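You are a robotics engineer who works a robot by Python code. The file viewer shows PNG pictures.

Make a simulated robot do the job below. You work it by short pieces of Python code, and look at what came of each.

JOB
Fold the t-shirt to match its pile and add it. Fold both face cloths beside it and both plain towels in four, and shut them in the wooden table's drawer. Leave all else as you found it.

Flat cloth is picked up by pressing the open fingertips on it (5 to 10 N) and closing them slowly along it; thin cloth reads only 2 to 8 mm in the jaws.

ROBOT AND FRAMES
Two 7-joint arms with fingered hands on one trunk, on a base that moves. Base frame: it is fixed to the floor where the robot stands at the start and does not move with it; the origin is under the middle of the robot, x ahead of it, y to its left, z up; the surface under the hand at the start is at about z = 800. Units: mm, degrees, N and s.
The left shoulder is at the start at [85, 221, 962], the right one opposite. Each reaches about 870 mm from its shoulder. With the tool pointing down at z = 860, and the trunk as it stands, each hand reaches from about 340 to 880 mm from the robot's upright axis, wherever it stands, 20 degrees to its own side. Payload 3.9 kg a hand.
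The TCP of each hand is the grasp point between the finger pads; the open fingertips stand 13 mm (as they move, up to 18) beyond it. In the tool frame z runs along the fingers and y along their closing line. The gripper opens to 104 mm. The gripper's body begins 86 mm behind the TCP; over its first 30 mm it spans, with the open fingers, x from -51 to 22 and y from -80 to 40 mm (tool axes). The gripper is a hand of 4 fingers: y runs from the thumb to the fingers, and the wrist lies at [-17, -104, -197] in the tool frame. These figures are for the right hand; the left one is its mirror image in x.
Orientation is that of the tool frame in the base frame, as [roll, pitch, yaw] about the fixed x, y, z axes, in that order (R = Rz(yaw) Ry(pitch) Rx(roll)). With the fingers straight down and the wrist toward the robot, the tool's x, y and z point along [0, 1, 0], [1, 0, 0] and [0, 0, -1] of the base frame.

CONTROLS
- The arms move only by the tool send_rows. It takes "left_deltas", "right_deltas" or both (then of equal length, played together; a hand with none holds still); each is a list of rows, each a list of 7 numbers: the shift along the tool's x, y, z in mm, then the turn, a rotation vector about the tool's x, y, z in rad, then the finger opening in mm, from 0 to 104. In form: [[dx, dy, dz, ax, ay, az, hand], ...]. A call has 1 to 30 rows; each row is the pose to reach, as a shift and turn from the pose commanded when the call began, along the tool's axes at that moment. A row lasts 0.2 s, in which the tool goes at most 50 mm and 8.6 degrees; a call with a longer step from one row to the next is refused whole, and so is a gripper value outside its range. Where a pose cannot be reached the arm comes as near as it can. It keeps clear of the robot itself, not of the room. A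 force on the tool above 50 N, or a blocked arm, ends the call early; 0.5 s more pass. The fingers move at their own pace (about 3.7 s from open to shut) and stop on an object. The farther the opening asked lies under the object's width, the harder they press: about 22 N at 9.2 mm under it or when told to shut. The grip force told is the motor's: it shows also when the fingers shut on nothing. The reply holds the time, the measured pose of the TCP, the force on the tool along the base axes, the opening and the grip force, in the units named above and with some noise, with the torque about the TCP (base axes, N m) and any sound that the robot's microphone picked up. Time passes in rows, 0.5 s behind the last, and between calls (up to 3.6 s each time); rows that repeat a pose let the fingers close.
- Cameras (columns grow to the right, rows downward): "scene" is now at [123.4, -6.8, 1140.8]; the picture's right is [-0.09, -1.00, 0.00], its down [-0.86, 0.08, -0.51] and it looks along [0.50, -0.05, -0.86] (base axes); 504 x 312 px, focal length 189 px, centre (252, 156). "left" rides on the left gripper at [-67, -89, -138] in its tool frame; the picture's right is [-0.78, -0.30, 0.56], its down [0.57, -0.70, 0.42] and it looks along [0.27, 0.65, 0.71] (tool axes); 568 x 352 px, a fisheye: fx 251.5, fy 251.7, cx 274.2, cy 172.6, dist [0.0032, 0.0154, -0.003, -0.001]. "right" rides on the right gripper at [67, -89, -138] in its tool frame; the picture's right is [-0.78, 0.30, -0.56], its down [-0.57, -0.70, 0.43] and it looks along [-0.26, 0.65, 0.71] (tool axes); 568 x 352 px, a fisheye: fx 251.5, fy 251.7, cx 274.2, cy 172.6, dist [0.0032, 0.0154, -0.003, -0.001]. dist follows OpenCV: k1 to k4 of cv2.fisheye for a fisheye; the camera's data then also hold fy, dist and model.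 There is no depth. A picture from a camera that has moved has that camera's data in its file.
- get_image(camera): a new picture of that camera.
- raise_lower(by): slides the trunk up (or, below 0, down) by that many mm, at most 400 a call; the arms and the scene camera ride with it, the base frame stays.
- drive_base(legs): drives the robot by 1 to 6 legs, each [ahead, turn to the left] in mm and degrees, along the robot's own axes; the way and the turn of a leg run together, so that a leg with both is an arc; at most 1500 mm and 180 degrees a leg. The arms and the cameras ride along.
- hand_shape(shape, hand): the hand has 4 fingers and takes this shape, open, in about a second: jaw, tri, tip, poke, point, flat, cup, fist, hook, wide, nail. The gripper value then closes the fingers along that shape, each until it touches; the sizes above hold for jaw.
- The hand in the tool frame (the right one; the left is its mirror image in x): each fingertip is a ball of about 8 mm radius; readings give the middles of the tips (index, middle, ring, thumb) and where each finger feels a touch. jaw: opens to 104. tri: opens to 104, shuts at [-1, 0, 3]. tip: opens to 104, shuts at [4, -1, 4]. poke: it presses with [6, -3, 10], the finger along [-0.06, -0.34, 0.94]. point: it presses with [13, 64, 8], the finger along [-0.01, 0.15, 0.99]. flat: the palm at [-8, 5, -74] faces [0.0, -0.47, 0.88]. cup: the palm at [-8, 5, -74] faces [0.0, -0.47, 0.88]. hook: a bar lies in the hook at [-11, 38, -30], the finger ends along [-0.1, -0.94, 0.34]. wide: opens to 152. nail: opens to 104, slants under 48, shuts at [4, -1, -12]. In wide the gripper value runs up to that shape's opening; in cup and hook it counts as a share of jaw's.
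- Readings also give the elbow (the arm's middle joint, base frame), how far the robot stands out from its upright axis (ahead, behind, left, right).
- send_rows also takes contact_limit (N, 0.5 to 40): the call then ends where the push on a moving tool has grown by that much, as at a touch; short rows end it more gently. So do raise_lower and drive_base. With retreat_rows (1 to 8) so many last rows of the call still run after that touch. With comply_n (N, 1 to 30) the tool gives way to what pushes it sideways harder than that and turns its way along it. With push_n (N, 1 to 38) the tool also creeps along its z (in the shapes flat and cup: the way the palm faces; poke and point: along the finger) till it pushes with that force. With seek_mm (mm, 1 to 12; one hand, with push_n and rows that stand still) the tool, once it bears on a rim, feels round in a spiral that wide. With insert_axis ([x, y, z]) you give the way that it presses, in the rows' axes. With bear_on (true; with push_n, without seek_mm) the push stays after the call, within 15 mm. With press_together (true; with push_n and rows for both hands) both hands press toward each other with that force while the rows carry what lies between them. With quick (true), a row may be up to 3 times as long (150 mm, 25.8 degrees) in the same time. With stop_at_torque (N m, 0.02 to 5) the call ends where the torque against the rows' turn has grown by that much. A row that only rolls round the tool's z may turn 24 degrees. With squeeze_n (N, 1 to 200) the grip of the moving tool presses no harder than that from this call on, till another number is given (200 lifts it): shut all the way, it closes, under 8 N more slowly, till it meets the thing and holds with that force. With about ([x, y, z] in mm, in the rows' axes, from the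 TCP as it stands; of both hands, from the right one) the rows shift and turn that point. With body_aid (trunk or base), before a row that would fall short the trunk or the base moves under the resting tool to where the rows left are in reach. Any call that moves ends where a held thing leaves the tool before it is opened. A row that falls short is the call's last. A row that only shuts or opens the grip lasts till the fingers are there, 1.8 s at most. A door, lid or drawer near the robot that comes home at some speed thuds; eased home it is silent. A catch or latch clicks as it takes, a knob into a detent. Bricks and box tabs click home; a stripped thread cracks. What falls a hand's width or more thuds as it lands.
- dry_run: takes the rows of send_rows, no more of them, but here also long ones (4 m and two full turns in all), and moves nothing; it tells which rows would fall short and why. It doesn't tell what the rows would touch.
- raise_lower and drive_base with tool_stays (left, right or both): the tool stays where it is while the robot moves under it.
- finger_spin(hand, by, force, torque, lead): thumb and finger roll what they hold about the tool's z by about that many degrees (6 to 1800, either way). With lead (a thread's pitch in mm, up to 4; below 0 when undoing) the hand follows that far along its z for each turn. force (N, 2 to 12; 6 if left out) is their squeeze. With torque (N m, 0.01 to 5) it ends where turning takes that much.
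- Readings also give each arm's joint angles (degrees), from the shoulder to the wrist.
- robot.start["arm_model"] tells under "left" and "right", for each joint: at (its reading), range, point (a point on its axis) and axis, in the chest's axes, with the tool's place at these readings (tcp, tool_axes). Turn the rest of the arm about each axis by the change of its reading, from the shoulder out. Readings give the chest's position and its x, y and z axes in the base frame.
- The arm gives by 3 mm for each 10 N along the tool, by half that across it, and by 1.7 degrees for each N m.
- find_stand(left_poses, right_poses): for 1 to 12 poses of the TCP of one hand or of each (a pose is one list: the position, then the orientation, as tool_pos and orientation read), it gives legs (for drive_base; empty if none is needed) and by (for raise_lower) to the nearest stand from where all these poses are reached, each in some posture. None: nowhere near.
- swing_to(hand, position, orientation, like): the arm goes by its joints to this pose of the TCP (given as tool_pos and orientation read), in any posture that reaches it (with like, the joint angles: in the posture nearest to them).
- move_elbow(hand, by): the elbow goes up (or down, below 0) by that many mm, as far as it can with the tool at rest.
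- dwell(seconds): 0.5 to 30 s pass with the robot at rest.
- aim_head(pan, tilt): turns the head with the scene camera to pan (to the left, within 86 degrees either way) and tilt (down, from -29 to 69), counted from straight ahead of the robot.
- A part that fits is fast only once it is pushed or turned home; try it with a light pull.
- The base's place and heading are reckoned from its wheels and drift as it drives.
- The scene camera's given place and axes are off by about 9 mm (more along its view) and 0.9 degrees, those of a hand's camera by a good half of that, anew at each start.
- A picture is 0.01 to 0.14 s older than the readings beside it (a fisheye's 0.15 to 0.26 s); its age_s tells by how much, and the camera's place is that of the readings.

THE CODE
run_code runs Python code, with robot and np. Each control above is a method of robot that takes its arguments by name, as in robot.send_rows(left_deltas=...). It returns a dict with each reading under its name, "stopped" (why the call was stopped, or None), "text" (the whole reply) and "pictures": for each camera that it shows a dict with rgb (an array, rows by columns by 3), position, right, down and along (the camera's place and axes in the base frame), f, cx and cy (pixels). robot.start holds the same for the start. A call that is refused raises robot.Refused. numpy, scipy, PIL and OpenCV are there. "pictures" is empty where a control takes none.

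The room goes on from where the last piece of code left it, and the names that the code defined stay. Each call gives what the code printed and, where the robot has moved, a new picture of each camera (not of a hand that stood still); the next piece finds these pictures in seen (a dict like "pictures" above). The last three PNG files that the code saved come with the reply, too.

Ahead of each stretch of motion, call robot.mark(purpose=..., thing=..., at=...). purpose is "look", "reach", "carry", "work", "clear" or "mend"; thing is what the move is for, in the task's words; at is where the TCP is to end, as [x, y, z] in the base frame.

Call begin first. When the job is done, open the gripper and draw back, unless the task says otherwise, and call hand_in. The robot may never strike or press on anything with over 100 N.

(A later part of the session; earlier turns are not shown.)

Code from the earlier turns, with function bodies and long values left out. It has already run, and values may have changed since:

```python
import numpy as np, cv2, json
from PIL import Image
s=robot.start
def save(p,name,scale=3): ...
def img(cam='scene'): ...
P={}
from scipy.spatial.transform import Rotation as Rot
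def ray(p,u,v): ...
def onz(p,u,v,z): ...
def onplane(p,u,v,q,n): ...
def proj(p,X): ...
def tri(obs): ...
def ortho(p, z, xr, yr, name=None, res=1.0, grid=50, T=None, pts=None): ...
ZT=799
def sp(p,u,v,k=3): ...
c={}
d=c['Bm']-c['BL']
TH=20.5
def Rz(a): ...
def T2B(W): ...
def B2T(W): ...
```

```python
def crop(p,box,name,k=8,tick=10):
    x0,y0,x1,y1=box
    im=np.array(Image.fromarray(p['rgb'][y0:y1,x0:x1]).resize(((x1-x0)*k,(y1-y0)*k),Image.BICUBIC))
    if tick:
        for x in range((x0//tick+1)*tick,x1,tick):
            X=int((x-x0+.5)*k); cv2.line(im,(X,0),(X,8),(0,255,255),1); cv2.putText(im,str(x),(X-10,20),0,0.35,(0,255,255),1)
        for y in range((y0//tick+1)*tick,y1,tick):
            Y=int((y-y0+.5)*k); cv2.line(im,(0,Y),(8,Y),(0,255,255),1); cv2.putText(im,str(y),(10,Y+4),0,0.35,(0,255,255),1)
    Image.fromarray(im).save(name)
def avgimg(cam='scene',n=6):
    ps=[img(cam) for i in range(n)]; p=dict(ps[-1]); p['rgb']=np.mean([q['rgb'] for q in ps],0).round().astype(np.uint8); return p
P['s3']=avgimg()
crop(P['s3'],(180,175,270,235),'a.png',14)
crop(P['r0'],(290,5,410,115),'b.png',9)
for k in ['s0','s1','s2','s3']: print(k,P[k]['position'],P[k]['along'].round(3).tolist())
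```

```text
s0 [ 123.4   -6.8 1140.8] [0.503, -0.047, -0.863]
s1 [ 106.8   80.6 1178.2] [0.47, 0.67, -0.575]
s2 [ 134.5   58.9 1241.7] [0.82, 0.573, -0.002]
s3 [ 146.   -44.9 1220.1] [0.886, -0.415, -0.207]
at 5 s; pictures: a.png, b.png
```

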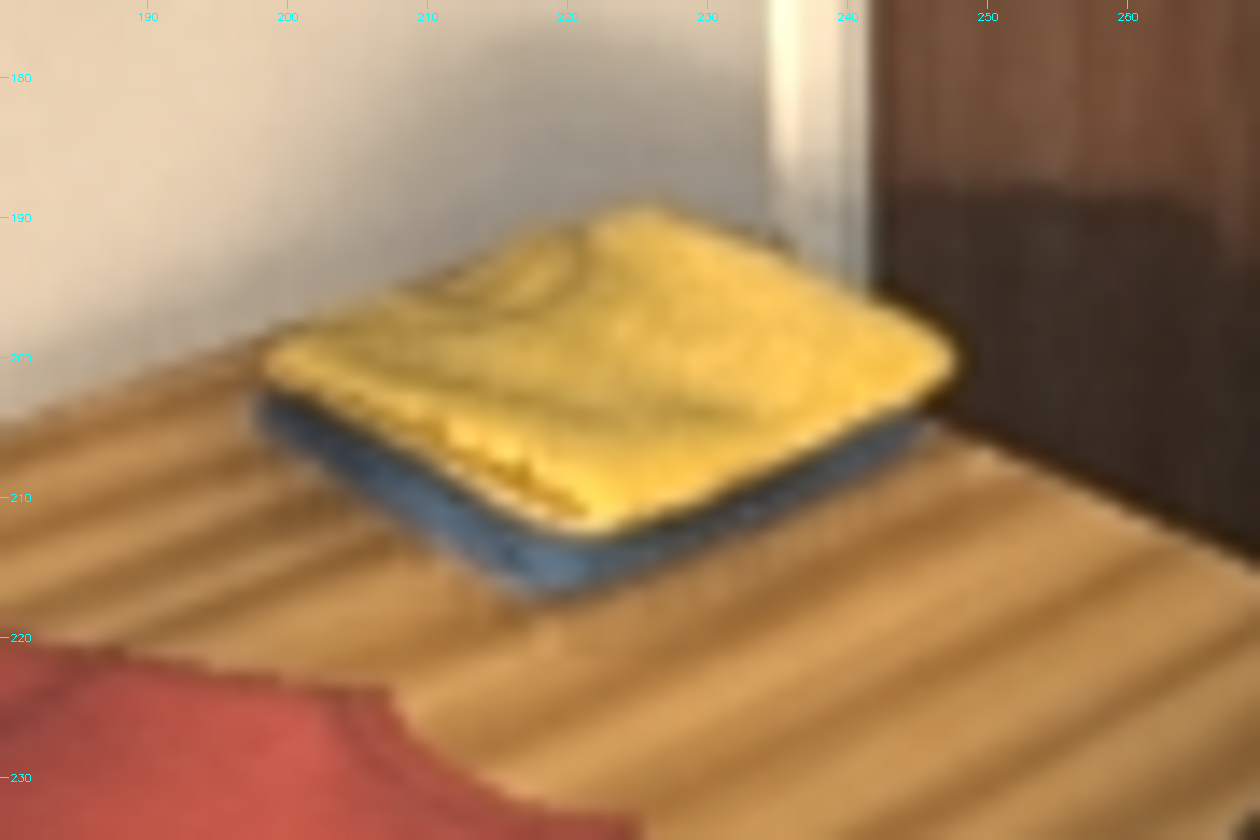

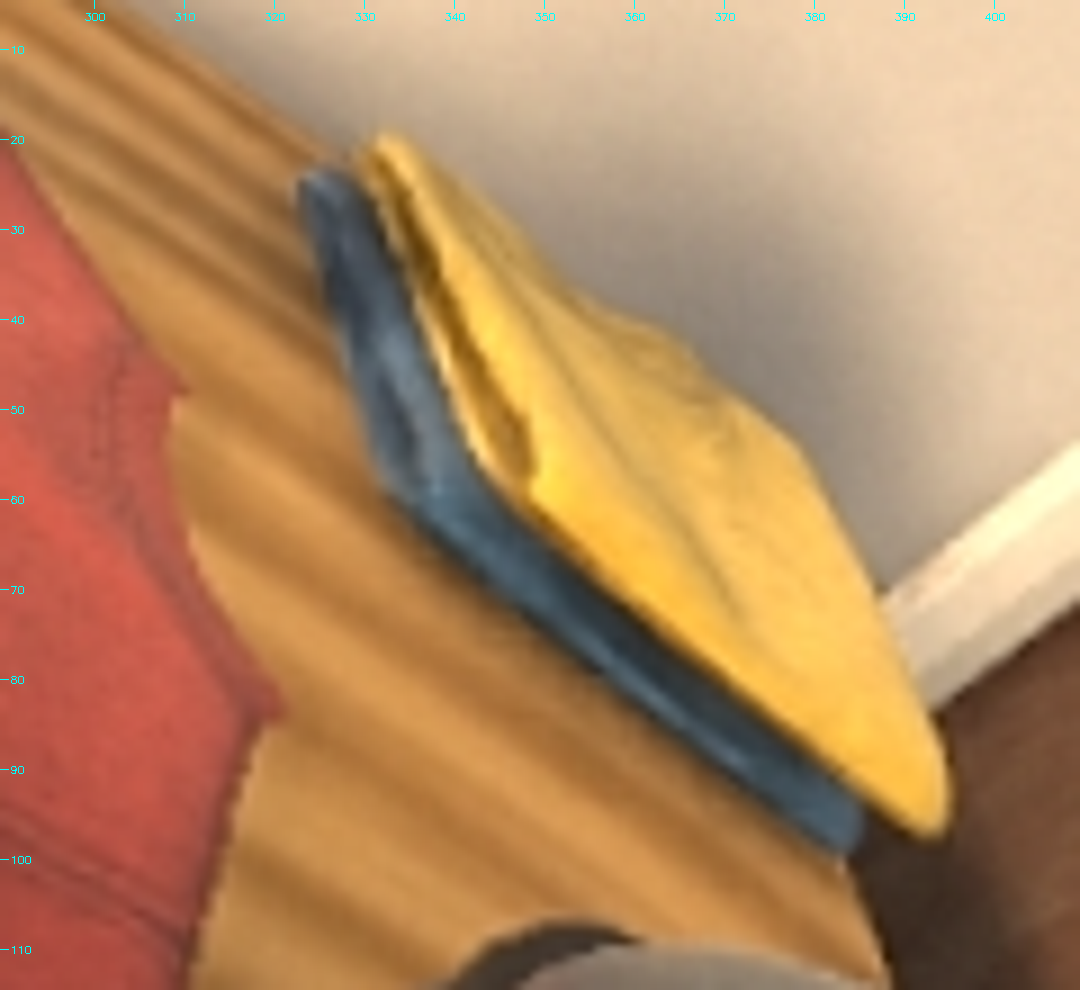

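```python
from scipy.optimize import least_squares
OBS=[]
def add(pk,k,d):
    for n,(u,v) in d.items(): OBS.append((pk,n,(u+.5)/k-.5,(v+.5)/k-.5))
add('s0',3,dict(hn=(592,329),hf=(481,152),snl=(828,268),snt=(932,267),apn=(819,239),cn=(890,136),cf=(838,95),sft=(688,47),sfl=(646,78),
 pNR=(567,486),pNL=(165,636),pFL=(181,348),pFR=(496,261),tNL=(174,340),tNR=(482,255),tFR=(441,117),tFL=(187,170),BL=(162,138),FR=(1228,230)))
add('s1',3,dict(hn=(1139,716),hf=(1136,496),pNR=(1008,833),pNL=(697,642),pFL=(843,490),pFR=(1086,585),tNL=(845,484),tNR=(1080,572),tFR=(1118,453),tFL=(926,399),sfl=(1380,536),BL=(918,381),gBL=(538,274),
  Xy_bl=(982,88),Xy_br=(1354,85),Xr_br=(854,119),Xk_bl=(454,106)))
add('s2',3,dict(hf=(944,877),sfl=(1143,865),sft=(1194,846),tFR=(915,822),gBL=(247,702),Xy_bl=(714,524),Xy_br=(949,522),Xr_br=(614,544),Xk_bl=(181,537),
  Xy_tr=(960,288),Xy_tl=(722,304),Xp_tl=(1038,282),Xp_tr=(1349,263),Xp_bl=(1028,521),Xp_br=(1331,536),Xend=(1438,271),Xsw=(1405,471),Xbr=(1289,174)))
add('s3',3,dict(hf=(196,828),sfl=(434,695),sft=(476,657),cf=(623,673),cn=(675,701),snl=(633,868),apn=(617,835),tFR=(153,795),FR=(974,720),
  Xy_br=(109,400),Xy_tr=(50,33),Xp_tl=(209,78),Xp_tr=(529,157),Xp_bl=(249,393),Xp_br=(535,386),Xend=(585,184),Xsw=(591,343),Xbr=(500,62)))
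add('r0',2.5,dict(snl=(488,270),snt=(690,449),apn=(531,219),cn=(803,210),cf=(775,120)))
add('l0',2.5,dict(hn=(1329,587),hf=(757,320),pFR=(1008,540),tNR=(964,535),tFR=(651,306),sfl=(884,68)))
CAM={'s':np.zeros(6),'r':np.zeros(6),'l':np.zeros(6)}
def corr(p,x):
    R=np.stack([p['right'],p['down'],p['along']],1); R2=R@Rot.from_rotvec(np.radians(x[3:])).as_matrix()
    q=dict(p); q['position']=p['position']+R@x[:3]; q['right'],q['down'],q['along']=R2.T; return q
def BA(OBS,verbose=True):
    names=sorted({o[1] for o in OBS}); names=[n for n in names if sum(o[1]==n for o in OBS)>1]
    X0=[]
    for n in names:
        ob=[(P[o[0]],o[2],o[3]) for o in OBS if o[1]==n]
        X0.append(tri(ob)[0] if n[0]=='X' else onz(*ob[0],800))
    def res(x):
        cam={k:x[6*i:6*i+6] for i,k in enumerate('srl')}; z=x[18]; X=x[19:].reshape(-1,3); r=[]
        pp={k:corr(P[k],cam[k[0]]) for k in {o[0] for o in OBS}}
        for o in OBS:
            if o[1] in names: r+=list((proj(pp[o[0]],X[names.index(o[1])])-o[2:])/0.5)
        for n,q in zip(names,X):
            if n[0]!='X': r.append((q[2]-z-(0 if n in('BL','FR','gBL') else 3))/1.5)
        r+=list(cam['s']/[5,5,8,.6,.6,.6])+list(cam['r']/[4,4,5,.4,.4,.4])+list(cam['l']/[4,4,5,.4,.4,.4])+[(z-800)/8]
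        return np.array(r)
    o=least_squares(res,np.r_[np.zeros(18),800,np.ravel(X0)],loss='soft_l1')
    x=o.x; 
    if verbose: print(np.round(x[:18].reshape(3,6),2).tolist(),x[18],np.sqrt(np.mean(o.fun**2)))
    return {k:x[6*i:6*i+6] for i,k in enumerate('srl')},x[18],dict(zip(names,x[19:].reshape(-1,3)))
CAM,z,X=BA(OBS)
for n in X: print(n,B2T(X[n]))
```

```text
[[-2.4, 1.75, -19.0, 0.09, 0.98, 0.01], [2.13, 1.81, 3.74, 0.11, 0.06, -0.2], [0.7, -0.54, -1.47, 0.14, 0.08, -0.16]] 802.7016809775475 0.6929279348318614
BL [927.5 252.1 802.7]
FR [ 329.8 -675.2  802.6]
Xbr [ 942.6 -458.6 1595.5]
Xend [ 766.3 -470.6 1417.2]
Xk_bl [ 774.5 1079.2 1135.1]
Xp_bl [ 796.  -136.9 1183. ]
Xp_br [ 752.3 -382.5 1179.4]
Xp_tl [ 798.9 -147.6 1441.2]
Xp_tr [ 749.7 -394.2 1425.6]
Xr_br [ 768.4  340.5 1146.9]
Xsw [ 944.2 -572.6 1235.9]
Xy_bl [ 744.8  204.2 1177.2]
Xy_br [ 759.9  -53.8 1183.8]
Xy_tr [ 775.6  -64.8 1436.2]
apn [ 485.8 -301.1  805.7]
cf [ 701.2 -448.5  805.9]
cn [ 603.6 -459.2  805.5]
gBL [ 938.7 1180.9  802.7]
hf [764.8 -46.9 804.4]
hn [468.7 -75.  804.5]
pFL [589.2 227.9 805.8]
pFR [583.2 -21.6 806.3]
pNL [337.  233.8 805.8]
pNR [331.7 -13.3 806. ]
sfl [ 827.1 -259.8  806.7]
sft [ 880.5 -331.7  805.8]
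snl [ 450.5 -290.7  806.1]
snt [ 407.9 -376.3  805.8]
tFL [852.3 225.8 805.6]
tFR [848.8 -21.1 805.4]
tNL [600.7 232.6 805.9]
tNR [599.1 -13.4 805.7]
at 5 s; pictures: none, as the robot has not moved
```

```python
def C(p,k=None):
    if k is None: k='s' if p.get('model')!='fisheye' else None
    return corr(p,CAM[k])
ZT=802
a=ortho(C(P['r0'],'r'),250,(-100,700),(-600,300),None)
b=ortho(C(P['s0']),0,(-100,1100),(-900,500),'b.png',T=T2B)
Image.fromarray(a).save('a.png')
# handle
hR=tri([sp(C(P['s0']),893,422),sp(C(P['r0'],'r'),385,693,2.5)]); print(B2T(hR[0]),hR[1])
hRb=tri([sp(C(P['s0']),880,394),sp(C(P['r0'],'r'),398,652,2.5)]); print(B2T(hRb[0]),hRb[1])
print(B2T(onz(*sp(C(P['s0']),722,492),hR[0][2])))
AM=s['arm_model']
def fk(side,q):
    m=AM[side]; R=np.eye(3); t=np.zeros(3); pts=[]
    for i in range(7):
        p=np.array(m['point'][i]); a=np.array(m['axis'][i]); a=a/np.linalg.norm(a)
        pts.append(R@p+t)
        Ri=Rot.from_rotvec(a*np.radians(q[i]-m['at'][i])).as_matrix()
        t=R@(p-Ri@p)+t; R=R@Ri
    return R@np.array(m['tcp'])+t, R@np.array(m['tool_axes']).T, np.array(pts)
for sd in ['left','right']:
    p,R,pts=fk(sd,AM[sd]['at']); print(sd,(pts-p)@R, np.linalg.norm(np.diff(pts,axis=0),axis=1))
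```

```text
[ 317.4 -296.9  726.4] [1.1, 1.1]
[ 333.8 -293.2  749. ] [5.9, 5.9]
[ 320.4 -123.   726.4]
left [[-111.3 -498.7  -53.2]
 [ -43.7 -483.5  -59.5]
 [  37.7 -453.6  -55.5]
 [ 218.3 -357.6  -56.4]
 [ 153.9 -273.1  -95.1]
 [  16.8 -104.5 -196.5]
 [  16.8  -71.3 -152.6]] [ 69.6  86.7 204.5 113.1 239.7  55. ]
right [[  56.  -388.4 -124.2]
 [ -12.7 -377.6 -126.9]
 [ -98.1 -362.5 -127.6]
 [-292.3 -299.4 -138.6]
 [-230.4 -210.4 -170.2]
 [ -16.8 -104.4 -196.5]
 [ -16.9  -71.3 -152.6]] [ 69.6  86.7 204.6 113.1 239.8  55. ]
at 5 s; pictures: b.png, a.png
```

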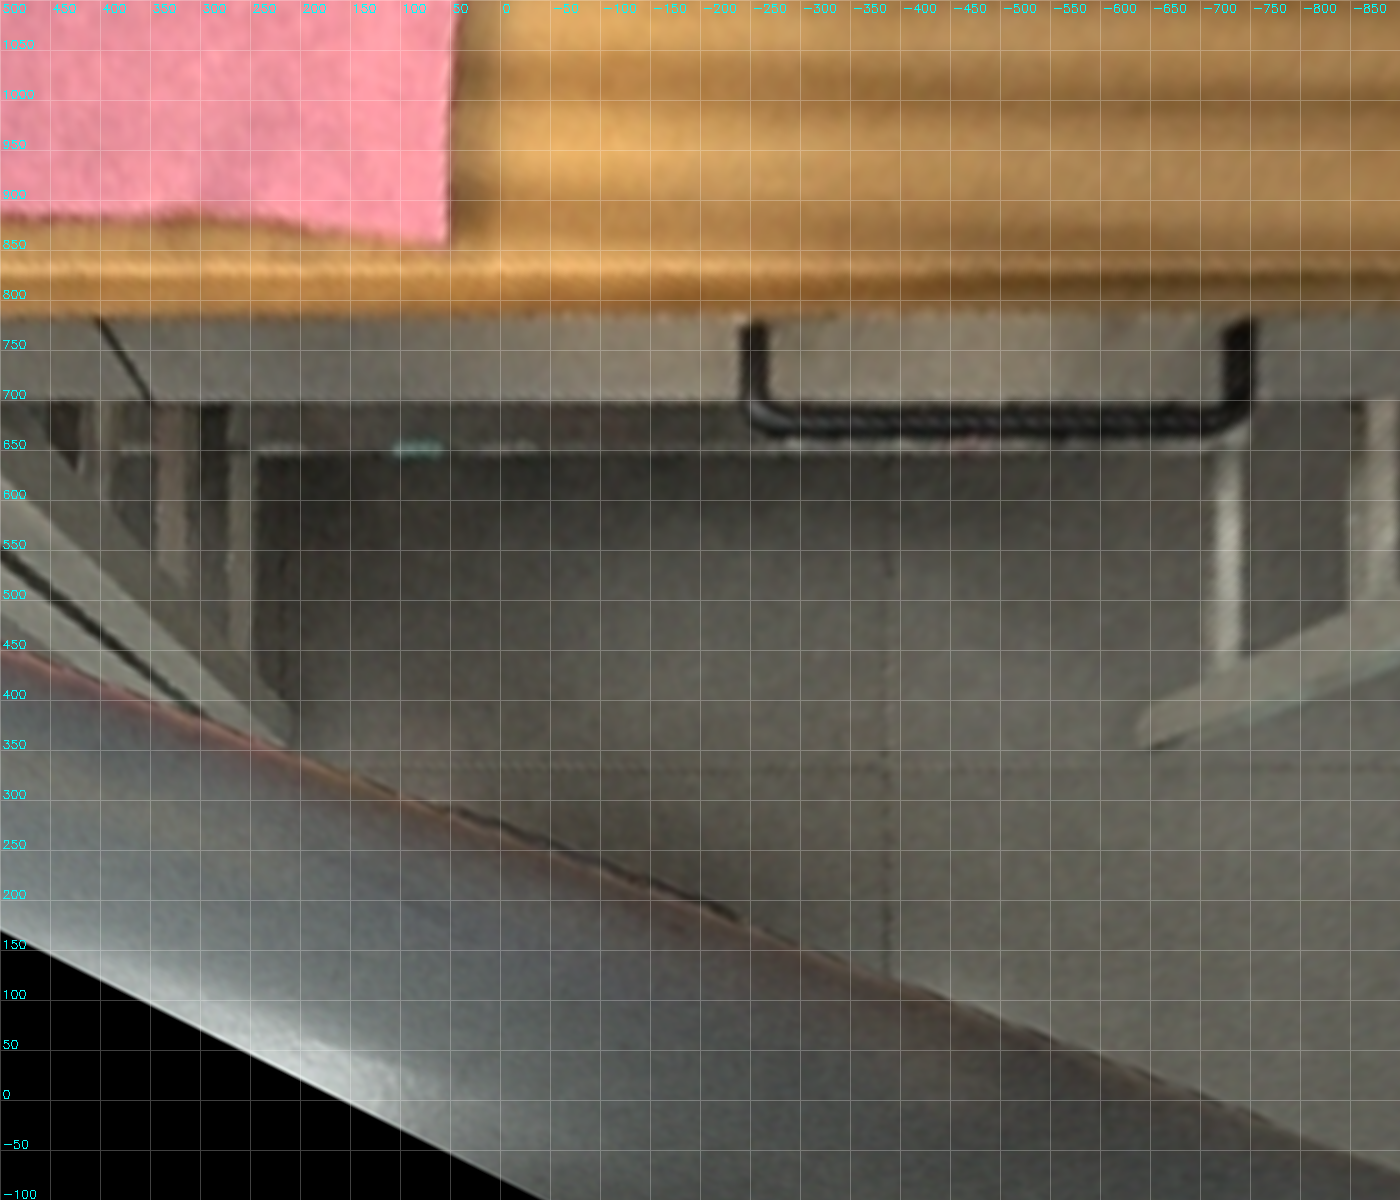

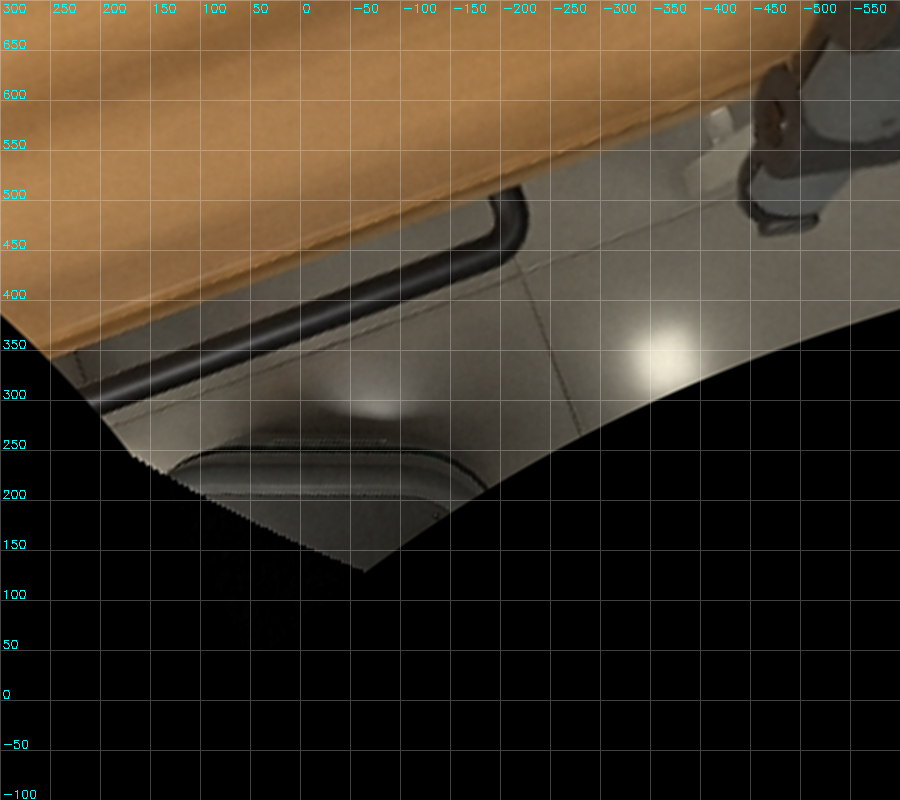

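```python
robot.mark(purpose='look',thing='floor beside the wooden table',at=[459,-210,832])
r=robot.aim_head(pan=-70,tilt=42)
P['s4']=avgimg(); save(P['s4'],'a.png')
print(B2T(onz(*sp(C(P['s0']),1505,545),0)))
```

```text
[ -199.9 -1778.1     0. ]
at 6 s; pictures: scene, a.png
```

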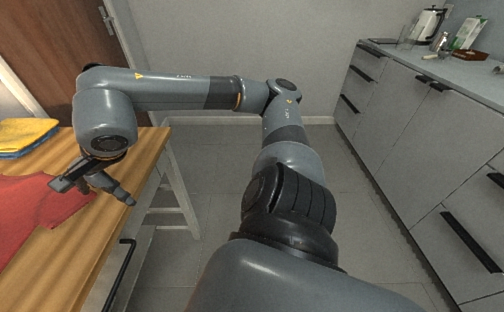

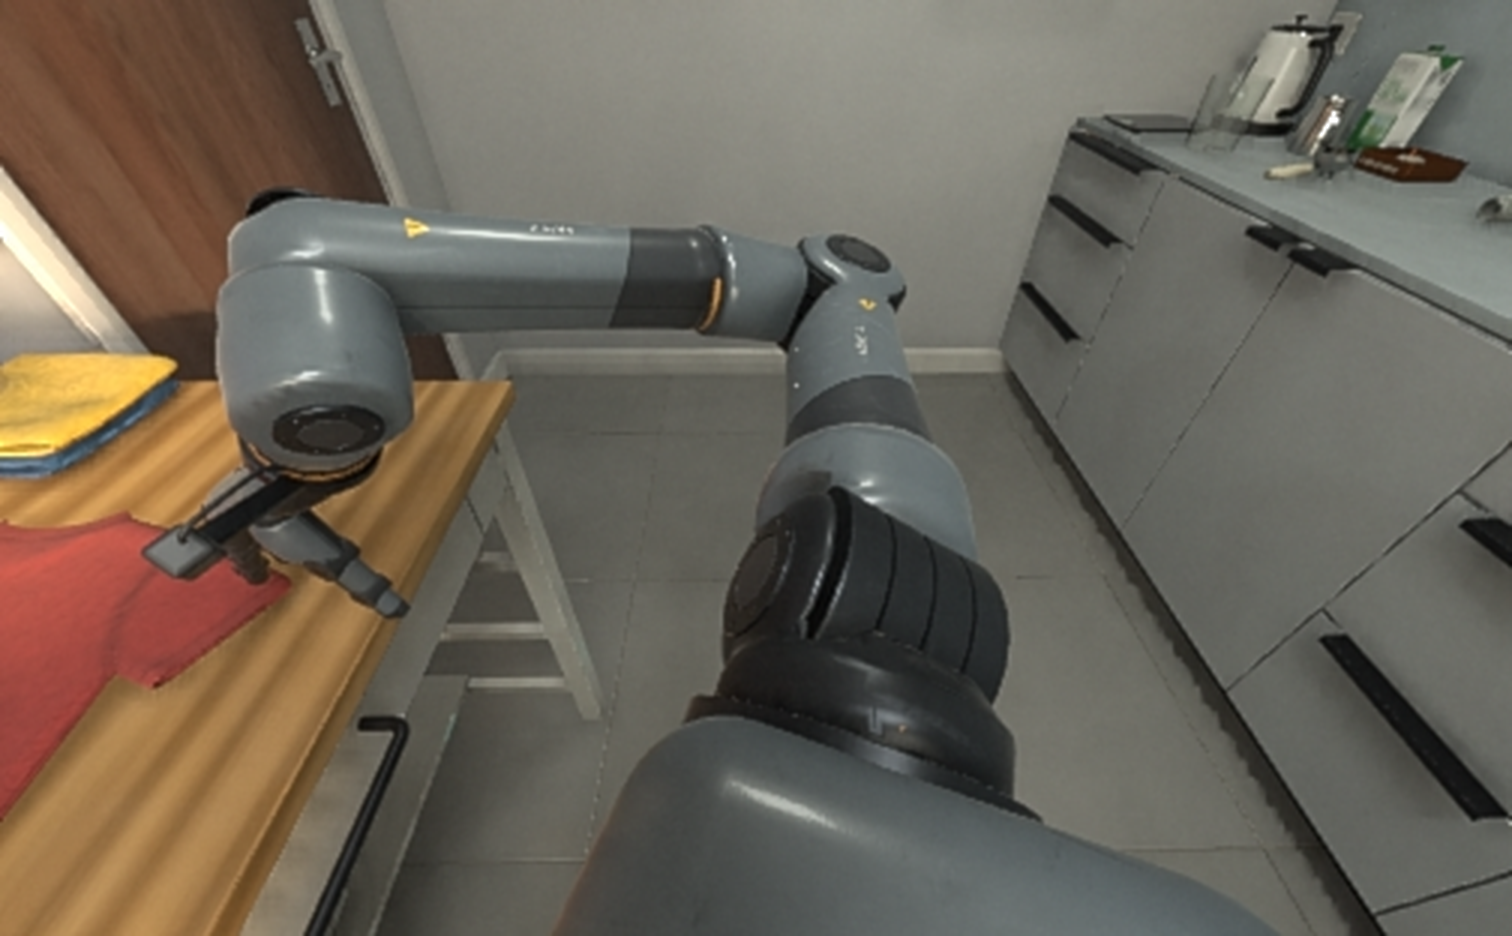

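```python
p=C(P['s4'])
print('counter floor',B2T(onz(*sp(p,1010,375),0)),B2T(onz(*sp(p,1290,830),0)),B2T(onz(*sp(p,1230,690),100)), 'top',B2T(onz(*sp(p,1512,350),900)))
print('leg',B2T(onz(*sp(p,598,718),0)))
add('s4',3,dict(FR=(512,381),snl=(155,688),snt=(289,583),apn=(117,674),cn=(128,513),XhR=(400,722)))
add('s0',3,dict(XhR=(893,422))); add('r0',2.5,dict(XhR=(385,693)))
CAM,z,X=BA(OBS)
for n in ['hn','hf','snl','snt','apn','cn','cf','sft','sfl','XhR','FR']: print(n,B2T(X[n]))
def RT(yaw=0,tilt=0,roll=0):
    # tool rotation in table frame. yaw: direction of tool y from +u; tilt>0: wrist leans back toward -y (fingers point ahead); roll>0: wrist leans to tool +x
    R0=np.array([[0,1,0],[1,0,0],[0,0,-1.]]).T
    return Rz(yaw)@Rot.from_euler('x',-roll,degrees=True).as_matrix()@Rot.from_euler('y',-tilt,degrees=True).as_matrix()@R0
def pose(p,R): return list(T2B(p))+list(Rot.from_matrix(Rz(TH)@R).as_euler('xyz',degrees=True))
print(RT(0,20)[:,2].round(2).tolist())
L=[pose([495,-90,815],RT(5)),pose([600,-80,830],RT(5,-25)),pose([740,-65,815],RT(5)),pose([640,-75,830],RT(5,25))]
R_=[pose([440,-355,815],RT(5)),pose([660,-340,830],RT(5,-25)),pose([850,-325,815],RT(5)),pose([620,-340,830],RT(5,25)),pose([630,-280,815],RT(95)),pose([880,-590,1060],RT(0,20)),pose([740,-590,870],RT(0,20))]
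print(robot.find_stand(left_poses=L,right_poses=R_))
```

```text
counter floor [ -978.7 -1950.4     0. ] [-950.7 -411.     0. ] [-923.3 -629.5  100. ] top [-712.2 -578.2  900. ]
leg [ 355.7 -637.5    0. ]
[[-1.27, 1.98, -19.16, 0.05, 0.91, 0.0], [1.08, 2.34, 6.63, 0.17, 0.2, -0.2], [1.4, -0.35, -1.73, 0.09, 0.11, -0.21]] 802.7851443201343 0.7589172784526825
hn [467.9 -75.4 804.6]
hf [763.  -46.8 804.8]
snl [ 449.7 -291.3  805.7]
snt [ 407.2 -375.5  806.4]
apn [ 483.9 -301.7  805.7]
cn [ 600.5 -457.9  805.5]
cf [ 699.4 -448.1  805.6]
sft [ 879.  -331.1  805.9]
sfl [ 825.8 -259.4  806.7]
XhR [ 317.5 -297.9  730.4]
FR [ 327.8 -674.9  802.5]
[0.34, 0.0, -0.94]
{'stopped': None, 'text': 'legs: [[300.0, 0.0], [0.0, 15.0]]\nby: 300.0', 'legs': [[300.0, 0.0], [0.0, 15.0]], 'by': 300.0, 'pictures': {}}
at 6 s; pictures: scene
```

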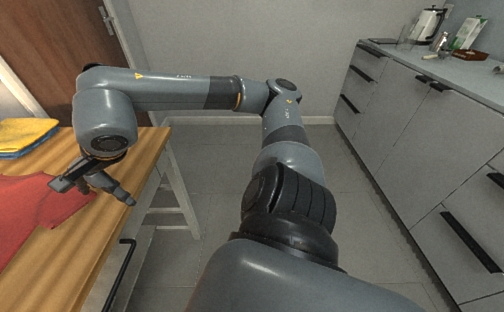

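```python
def ik(side,p,R,q0,w=0.02,margin=4):
    rg=np.array(AM[side]['range']); lo=rg[:,0]+margin; hi=rg[:,1]-margin
    def f(q):
        pp,RR,pts=fk(side,q)
        return np.r_[pp-p,Rot.from_matrix(RR@R.T).as_rotvec()*300,w*(q-q0)]
    o=least_squares(f,np.clip(q0,lo+.1,hi-.1),bounds=(lo,hi),max_nfev=60)
    return o.x,np.linalg.norm(o.fun[:3]),np.degrees(np.linalg.norm(o.fun[3:6])/300)
def evalstand(st,side,poses,q0=None,verbose=True):
    u0,v0,hd,zc=st; q=np.array(AM[side]['at']) if q0 is None else np.array(q0); worst=0
    for p,R in poses:
        pc=Rz(-hd)@(np.array(p,float)-[u0,v0,zc]); Rc=Rz(-hd)@R
        q,e,ea=ik(side,pc,Rc,q); pts=fk(side,q)[2]@Rz(hd).T+[u0,v0,zc]
        worst=max(worst,e+ea*5)
        if verbose: print(side[0],np.round(p),'err',round(e,1),round(ea,1),'q',q.round(0),'elb',pts[3].round(0))
    return worst
Lp=[([495,-90,815],RT(5)),([600,-80,830],RT(5,-25)),([740,-65,815],RT(5)),([640,-75,830],RT(5,25))]
Rp=[([440,-355,815],RT(5)),([660,-340,830],RT(5,-25)),([850,-325,815],RT(5)),([620,-340,830],RT(5,25)),([630,-280,815],RT(95)),([880,-590,1060],RT(0,20)),([740,-590,870],RT(0,20))]
for st in [(80,-250,0,1100),(80,-250,0,1200)]:
    print(st); evalstand(st,'left',Lp); evalstand(st,'right',Rp)
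```

```text
(80, -250, 0, 1100)
l [495 -90 815] err 0.1 0.0 q [-12.   5. -29. 140. -19. -94.  24.] elb [115. -16. 812.]
l [600 -80 830] err 13.2 2.1 q [  28.  -19.    7.  102.  -23. -111.    2.] elb [ 295. -131.  867.]
l [740 -65 815] err 0.0 0.0 q [ 32. -13.   9.  89. -18. -81.   6.] elb [ 321. -104.  873.]
l [640 -75 830] err 0.0 0.0 q [ -6. -14. -15. 121. -27. -57.   9.] elb [ 149. -104.  820.]
r [ 440 -355  815] err 10.9 1.5 q [ 141.   29. -137.  140. -134.   42.  -31.] elb [ 360. -440. 1347.]
r [ 660 -340  830] err 0.0 0.0 q [  99.   49. -110.   78.  -74.   56. -142.] elb [ 429. -580. 1190.]
r [ 850 -325  815] err 0.0 0.0 q [  90.   29. -108.   39.  -76.   37. -153.] elb [ 459. -500. 1120.]
r [ 620 -340  830] err 0.1 0.0 q [ 113.   49. -125.  125. -160.   64.  -50.] elb [ 413. -567. 1248.]
r [ 630 -280  815] err 0.0 0.0 q [ 119.   30. -139.   81. -160.  -41. -100.] elb [ 429. -472. 1257.]
r [ 880 -590 1060] err 29.1 13.9 q [ 120.   58. -143.   64. -160.   -6.  -54.] elb [ 379. -604. 1273.]
r [ 740 -590  870] err 0.0 0.0 q [ 119.   73. -143.   98. -154.   17.  -72.] elb [ 334. -664. 1259.]
(80, -250, 0, 1200)
l [495 -90 815] err 0.0 0.0 q [ 10.  61. -58. 135.  -1. -75.  82.] elb [ 206.  211. 1043.]
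l [600 -80 830] err 0.0 0.0 q [ 32.  48. -46. 109.  46. -87.  58.] elb [ 315.  157. 1040.]
l [740 -65 815] err 0.0 0.0 q [ 36.  42. -51.  89.  23. -62.  59.] elb [ 339.  128. 1033.]
l [640 -75 830] err 0.0 0.0 q [ 10.  48. -50. 111. -26. -56.  84.] elb [218. 169. 996.]
r [ 440 -355  815] err 0.1 0.0 q [  45.   67.  -76.  138. -160.   74.  -93.] elb [ 318. -706. 1129.]
r [ 660 -340  830] err 0.0 0.0 q [  56.   39.  -57.   72. -119.   75. -145.] elb [ 406. -594. 1100.]
r [ 850 -325  815] err 0.0 0.0 q [  67.   16.  -53.   22. -125.   40. -164.] elb [ 442. -470. 1113.]
r [ 620 -340  830] err 2.5 0.8 q [ 114.   15. -143.  112. -160.   66.  -18.] elb [ 442. -408. 1309.]
r [ 630 -280  815] err 0.0 0.0 q [ 105.   24. -138.   72. -160.  -37. -106.] elb [ 455. -464. 1281.]
r [ 880 -590 1060] err 15.2 7.7 q [ 114.   54. -143.   65. -160.   -1.  -53.] elb [ 400. -594. 1346.]
r [ 740 -590  870] err 0.0 0.0 q [  77.   78. -102.   92. -160.   22.  -87.] elb [ 333. -707. 1245.]
at 6 s; pictures: none, as the robot has not moved
```

```python
OFF=np.zeros(3)
def T2B(W): return np.asarray(W,float)@Rz(TH).T+OFF
def B2T(W): return (np.asarray(W,float)-OFF)@Rz(TH)
ST={}
def upd(r):
    global ST
    ST=r; return r
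def cur(side):
    return B2T(ST[side+'_tool_pos']), Rz(-TH)@Rot.from_euler('xyz',ST[side+'_orientation'],degrees=True).as_matrix()
def rob():
    x,y,h=ST['robot x, y, heading']; q=B2T([x,y,0]); return np.array([q[0],q[1],h-TH,ST['chest position'][2]])
def brief(r=None):
    r=r or ST
    print('t',r['clock'],'stopped',r['stopped'],'rob',rob())
    for sd in ['left','right']:
        p,R=cur(sd); print(' ',sd[0],p,'z',R[:,2].round(2).tolist(),'yaw',round(np.degrees(np.arctan2(R[1,1],R[0,1])),1),'F',r[sd+'_contact_force'],'w',r[sd+'_width'],'g',r[sd+'_finger_force'],'q',[round(a) for a in r[sd+'_joint angles']],'elb',B2T(r[sd+'_elbow']).round())
    for l in r['text'].split('\n'):
        k=l.split(':')[0]
        if k not in s or k=='stopped': print('   |',l)
def mark(purpose,thing,at): robot.mark(purpose=purpose,thing=thing,at=[round(float(a),1) for a in T2B(at)])
upd(r)
mark('reach','t-shirt',[440,-355,950])
upd(robot.aim_head(pan=0,tilt=55))
upd(robot.raise_lower(by=245,tool_stays='left')); brief()
u,v,h,_=rob(); d=np.array([85,-250])-[u,v]; a=np.degrees(np.arctan2(d[1],d[0]))
legs=[[0,a-h],[float(np.linalg.norm(d)),0],[0,0-a]]; print(legs)
upd(robot.drive_base(legs=legs)); brief()
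P['s5']=avgimg(); ortho(C(P['s5']),805,(250,1000),(-800,400),'a.png',T=T2B);
```

```text
t 12.2 stopped None rob [   2.2   -2.1  -20.4 1197.9]
  l [626.1  51.6 903.5] z [0.0, 0.0, -1.0] yaw -20.3 F [-0.2, 0.0, 0.2] w 103.6 g 0.1 q [23, 70, -39, 120, 37, -62, 57] elb [ 331.  391. 1109.]
  r [ 356.3 -357.7 1076.1] z [-0.0, -0.0, -1.0] yaw -20.6 F [0.0, 0.2, -0.2] w 103.6 g 0.0 q [32, 88, -12, 129, -106, 80, -130] elb [ -27. -526. 1215.]
[[0, np.float64(-51.13057685337257)], [261.35717456458394, 0], [0, np.float64(71.53057685337257)]]
t 19.6 stopped None rob [  82.  -250.8    1.1 1198.1]
  l [644.8  28.2 904.3] z [0.0, -0.0, -1.0] yaw 1.6 F [0.1, 0.1, -0.2] w 103.6 g 0.1 q [23, 70, -39, 120, 37, -62, 57] elb [ 245.  234. 1108.]
  r [ 545.9 -452.1 1076.8] z [0.0, -0.0, -1.0] yaw 1.2 F [0.1, -0.1, 0.1] w 103.6 g 0.0 q [32, 88, -12, 129, -106, 79, -130] elb [ 252. -750. 1215.]
at 20 s; pictures: scene, right, left, a.png
```

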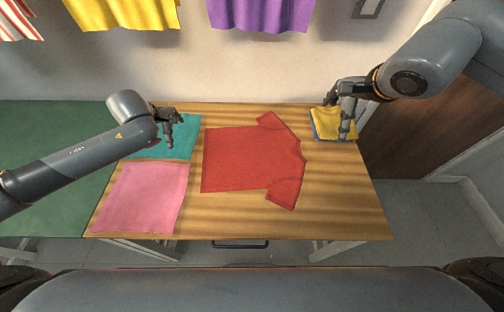

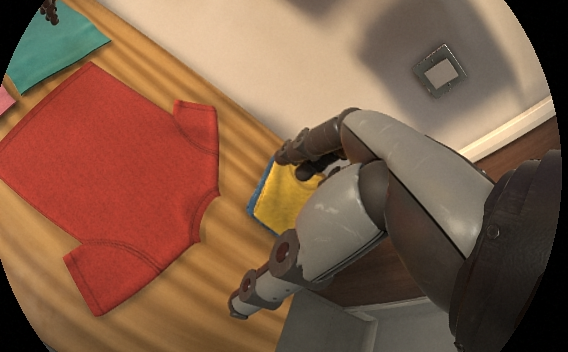

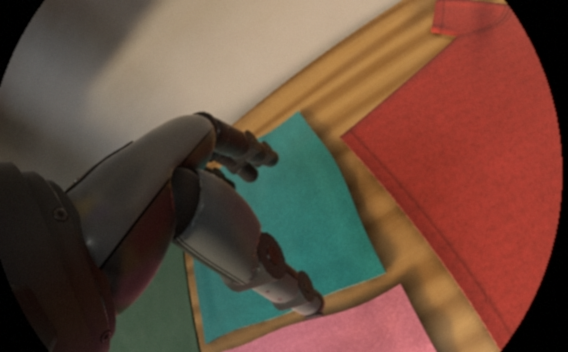

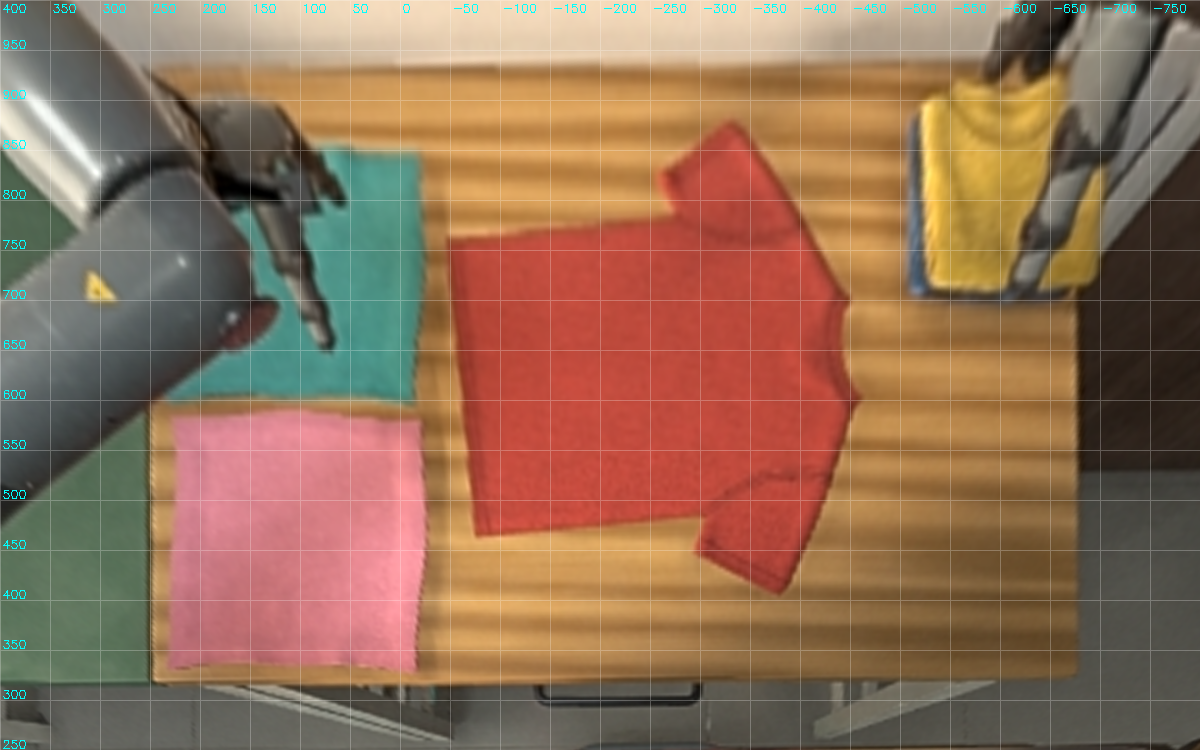

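```python
P['r5']=avgimg('right',3); P['l5']=avgimg('left',3)
a=ortho(C(P['r5'],'r'),805,(350,950),(-750,50),None,T=T2B,res=0.6)
Image.fromarray(a).save('a.png')
crop(P['s5'],(295,90,375,150),'b.png',14)
crop(P['r5'],(235,135,345,250),'c.png',9)
```

```text
at 20 s; pictures: a.png, b.png, c.png
```

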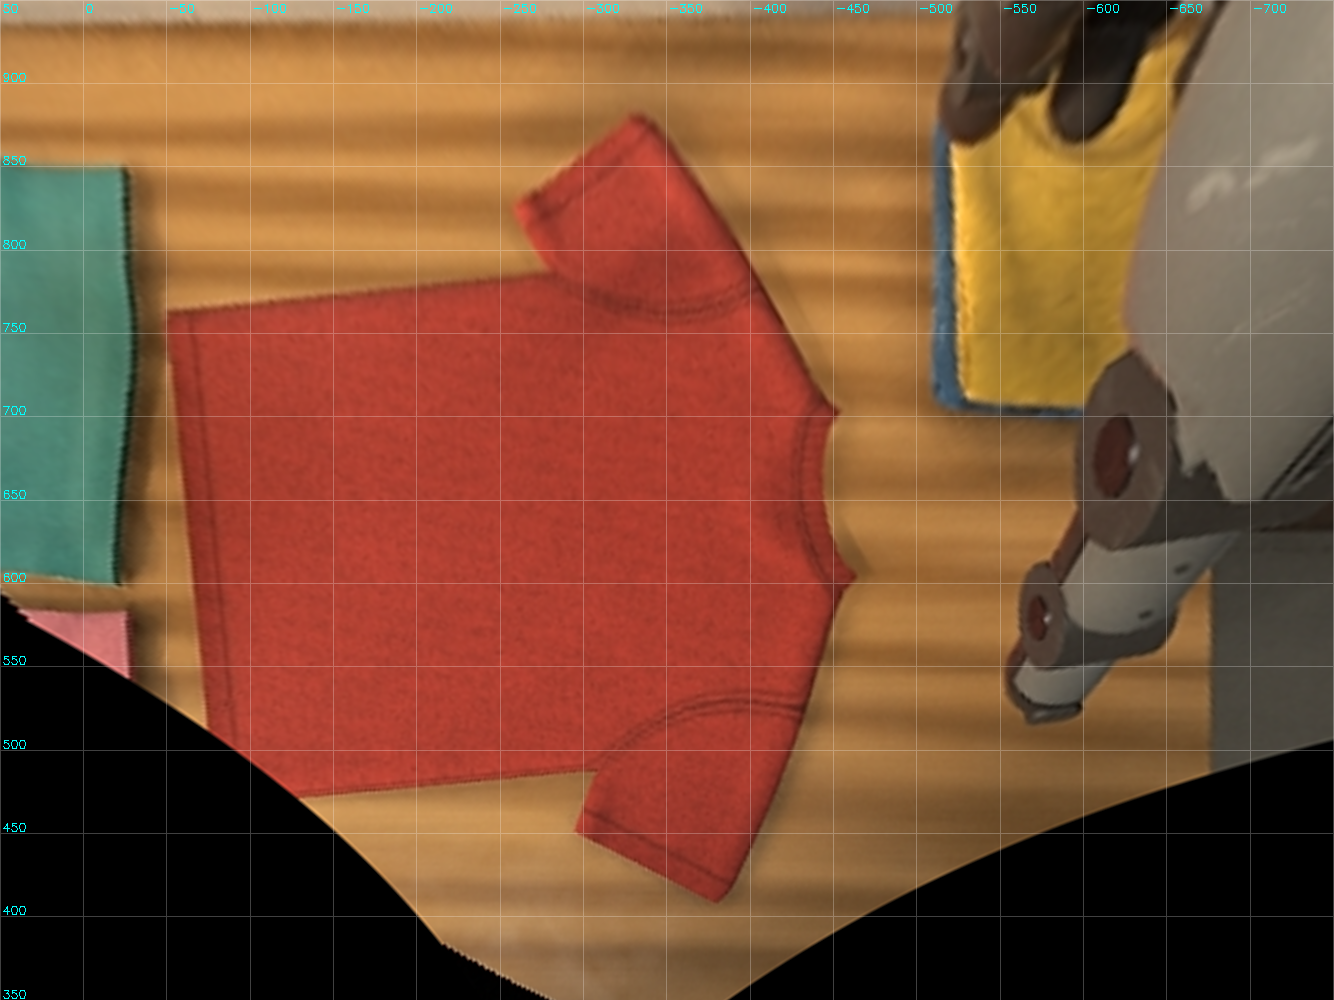

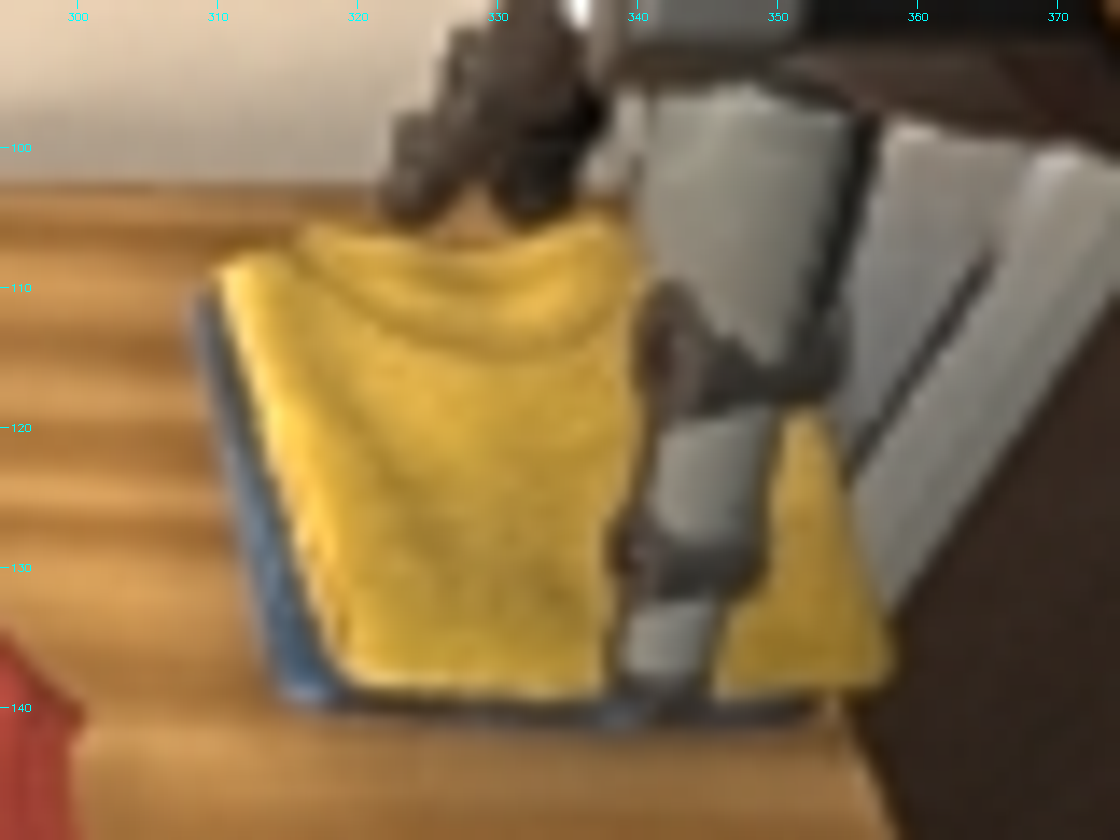

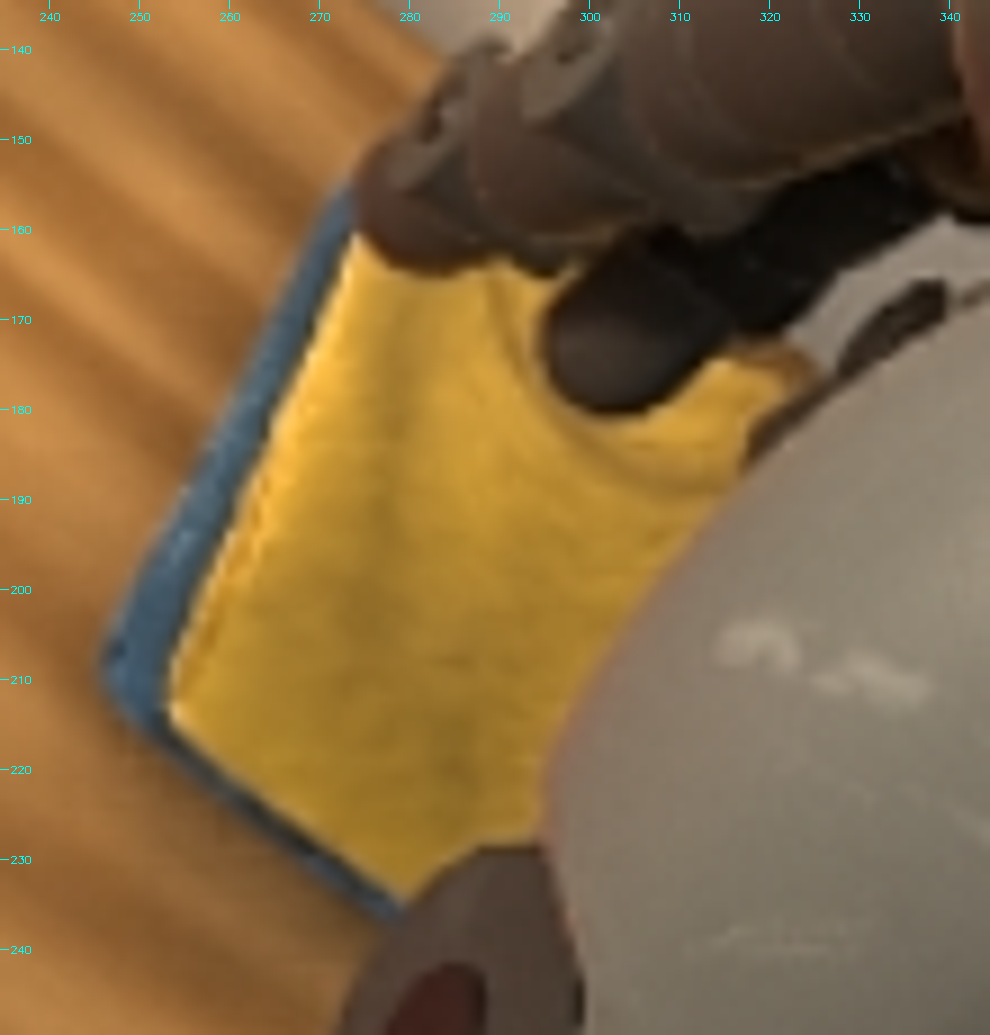

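```python
S5=C(P['s5']);R5=C(P['r5'],'r');R0=C(P['r0'],'r');S3=C(P['s3'])
for n,ob in dict(yFL=[(S5,319.5,137.5),(R5,253.5,214),(R0,348.5,59),(S3,222,210.5)],yBL=[(S5,310.5,108.5),(R0,333,20),(S3,199.5,199.5)],yFR=[(S5,357.5,137.5),(R0,394,93),(S3,247,200)],bFL=[(S5,314.5,139.5),(R5,247,211),(R0,333,58),(S3,217.5,216.5)]).items():
    q,e=tri(ob); print(n,B2T(q),e)
ortho(S5,838,(650,950),(-750,-450),'a.png',T=T2B,res=0.4);
ortho(S3,838,(650,950),(-750,-450),'b.png',T=T2B,res=0.4);
st=rob()
ql=np.array(ST['left_joint angles'])
Rp=[([445,-355,900],RT(5)),([440,-355,815],RT(5)),([550,-350,950],RT(5,-12)),([660,-340,830],RT(5,-25)),([850,-325,815],RT(5)),([620,-340,830],RT(5,25)),([630,-280,815],RT(95)),([880,-590,1060],RT(0,20)),([740,-590,870],RT(0,20))]
evalstand(st,'right',Rp,ql)
evalstand(st,'left',Lp,ql)
```

```text
yFL [ 693.7 -518.   835.6] [1.5, 1.6, 1.7, 3.4]
yBL [ 859. -511.  837.] [2.5, 2.2, 0.4]
yFR [ 694.7 -663.6  838.5] [3.5, 3.8, 1.7]
bFL [ 707.9 -507.1  809.8] [3.7, 6.7, 4.8, 3.6]
r [ 445 -355  900] err 5.9 0.7 q [-36. -19. -43. 140. -37. -80.  -1.] elb [  30. -352.  963.]
r [ 440 -355  815] err 0.0 0.0 q [-43. -14. -38. 133. -31. -64.   2.] elb [  -5. -374.  973.]
r [ 550 -350  950] err 0.0 0.0 q [  11.  -19.  -17.  122.  -23. -111.    4.] elb [ 230. -366.  937.]
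r [ 660 -340  830] err 0.0 0.0 q [ 30. -12.  -3.  80.  -9. -98.  10.] elb [ 316. -393.  965.]
r [ 850 -325  815] err 0.0 0.0 q [ 54.  -3.  -5.  37.  -3. -52.  19.] elb [ 406. -408. 1045.]
r [ 620 -340  830] err 0.0 0.0 q [-13.  -0. -28. 111. -31. -42.  28.] elb [ 115. -458.  911.]
r [ 630 -280  815] err 0.0 0.0 q [ 28.  10. -19.  87.  53. -92. -60.] elb [ 326. -493.  959.]
r [ 880 -590 1060] err 0.0 0.0 q [ 49.  22.   7.  71.  16. -65.   1.] elb [ 408. -544. 1054.]
r [ 740 -590  870] err 0.0 0.0 q [ 11.  12.   8.  99.  13. -54.  -2.] elb [ 247. -531.  927.]
l [495 -90 815] err 0.0 0.0 q [  8.  58. -56. 134.  -1. -75.  78.] elb [ 193.  204. 1027.]
l [600 -80 830] err 0.0 0.0 q [ 31.  44. -44. 108.  43. -89.  56.] elb [ 309.  149. 1026.]
l [740 -65 815] err 0.0 0.0 q [ 36.  39. -49.  88.  22. -63.  57.] elb [ 334.  121. 1023.]
l [640 -75 830] err 0.0 0.0 q [  9.  45. -48. 111. -26. -56.  80.] elb [208. 160. 983.]
at 20 s; pictures: a.png, b.png
```

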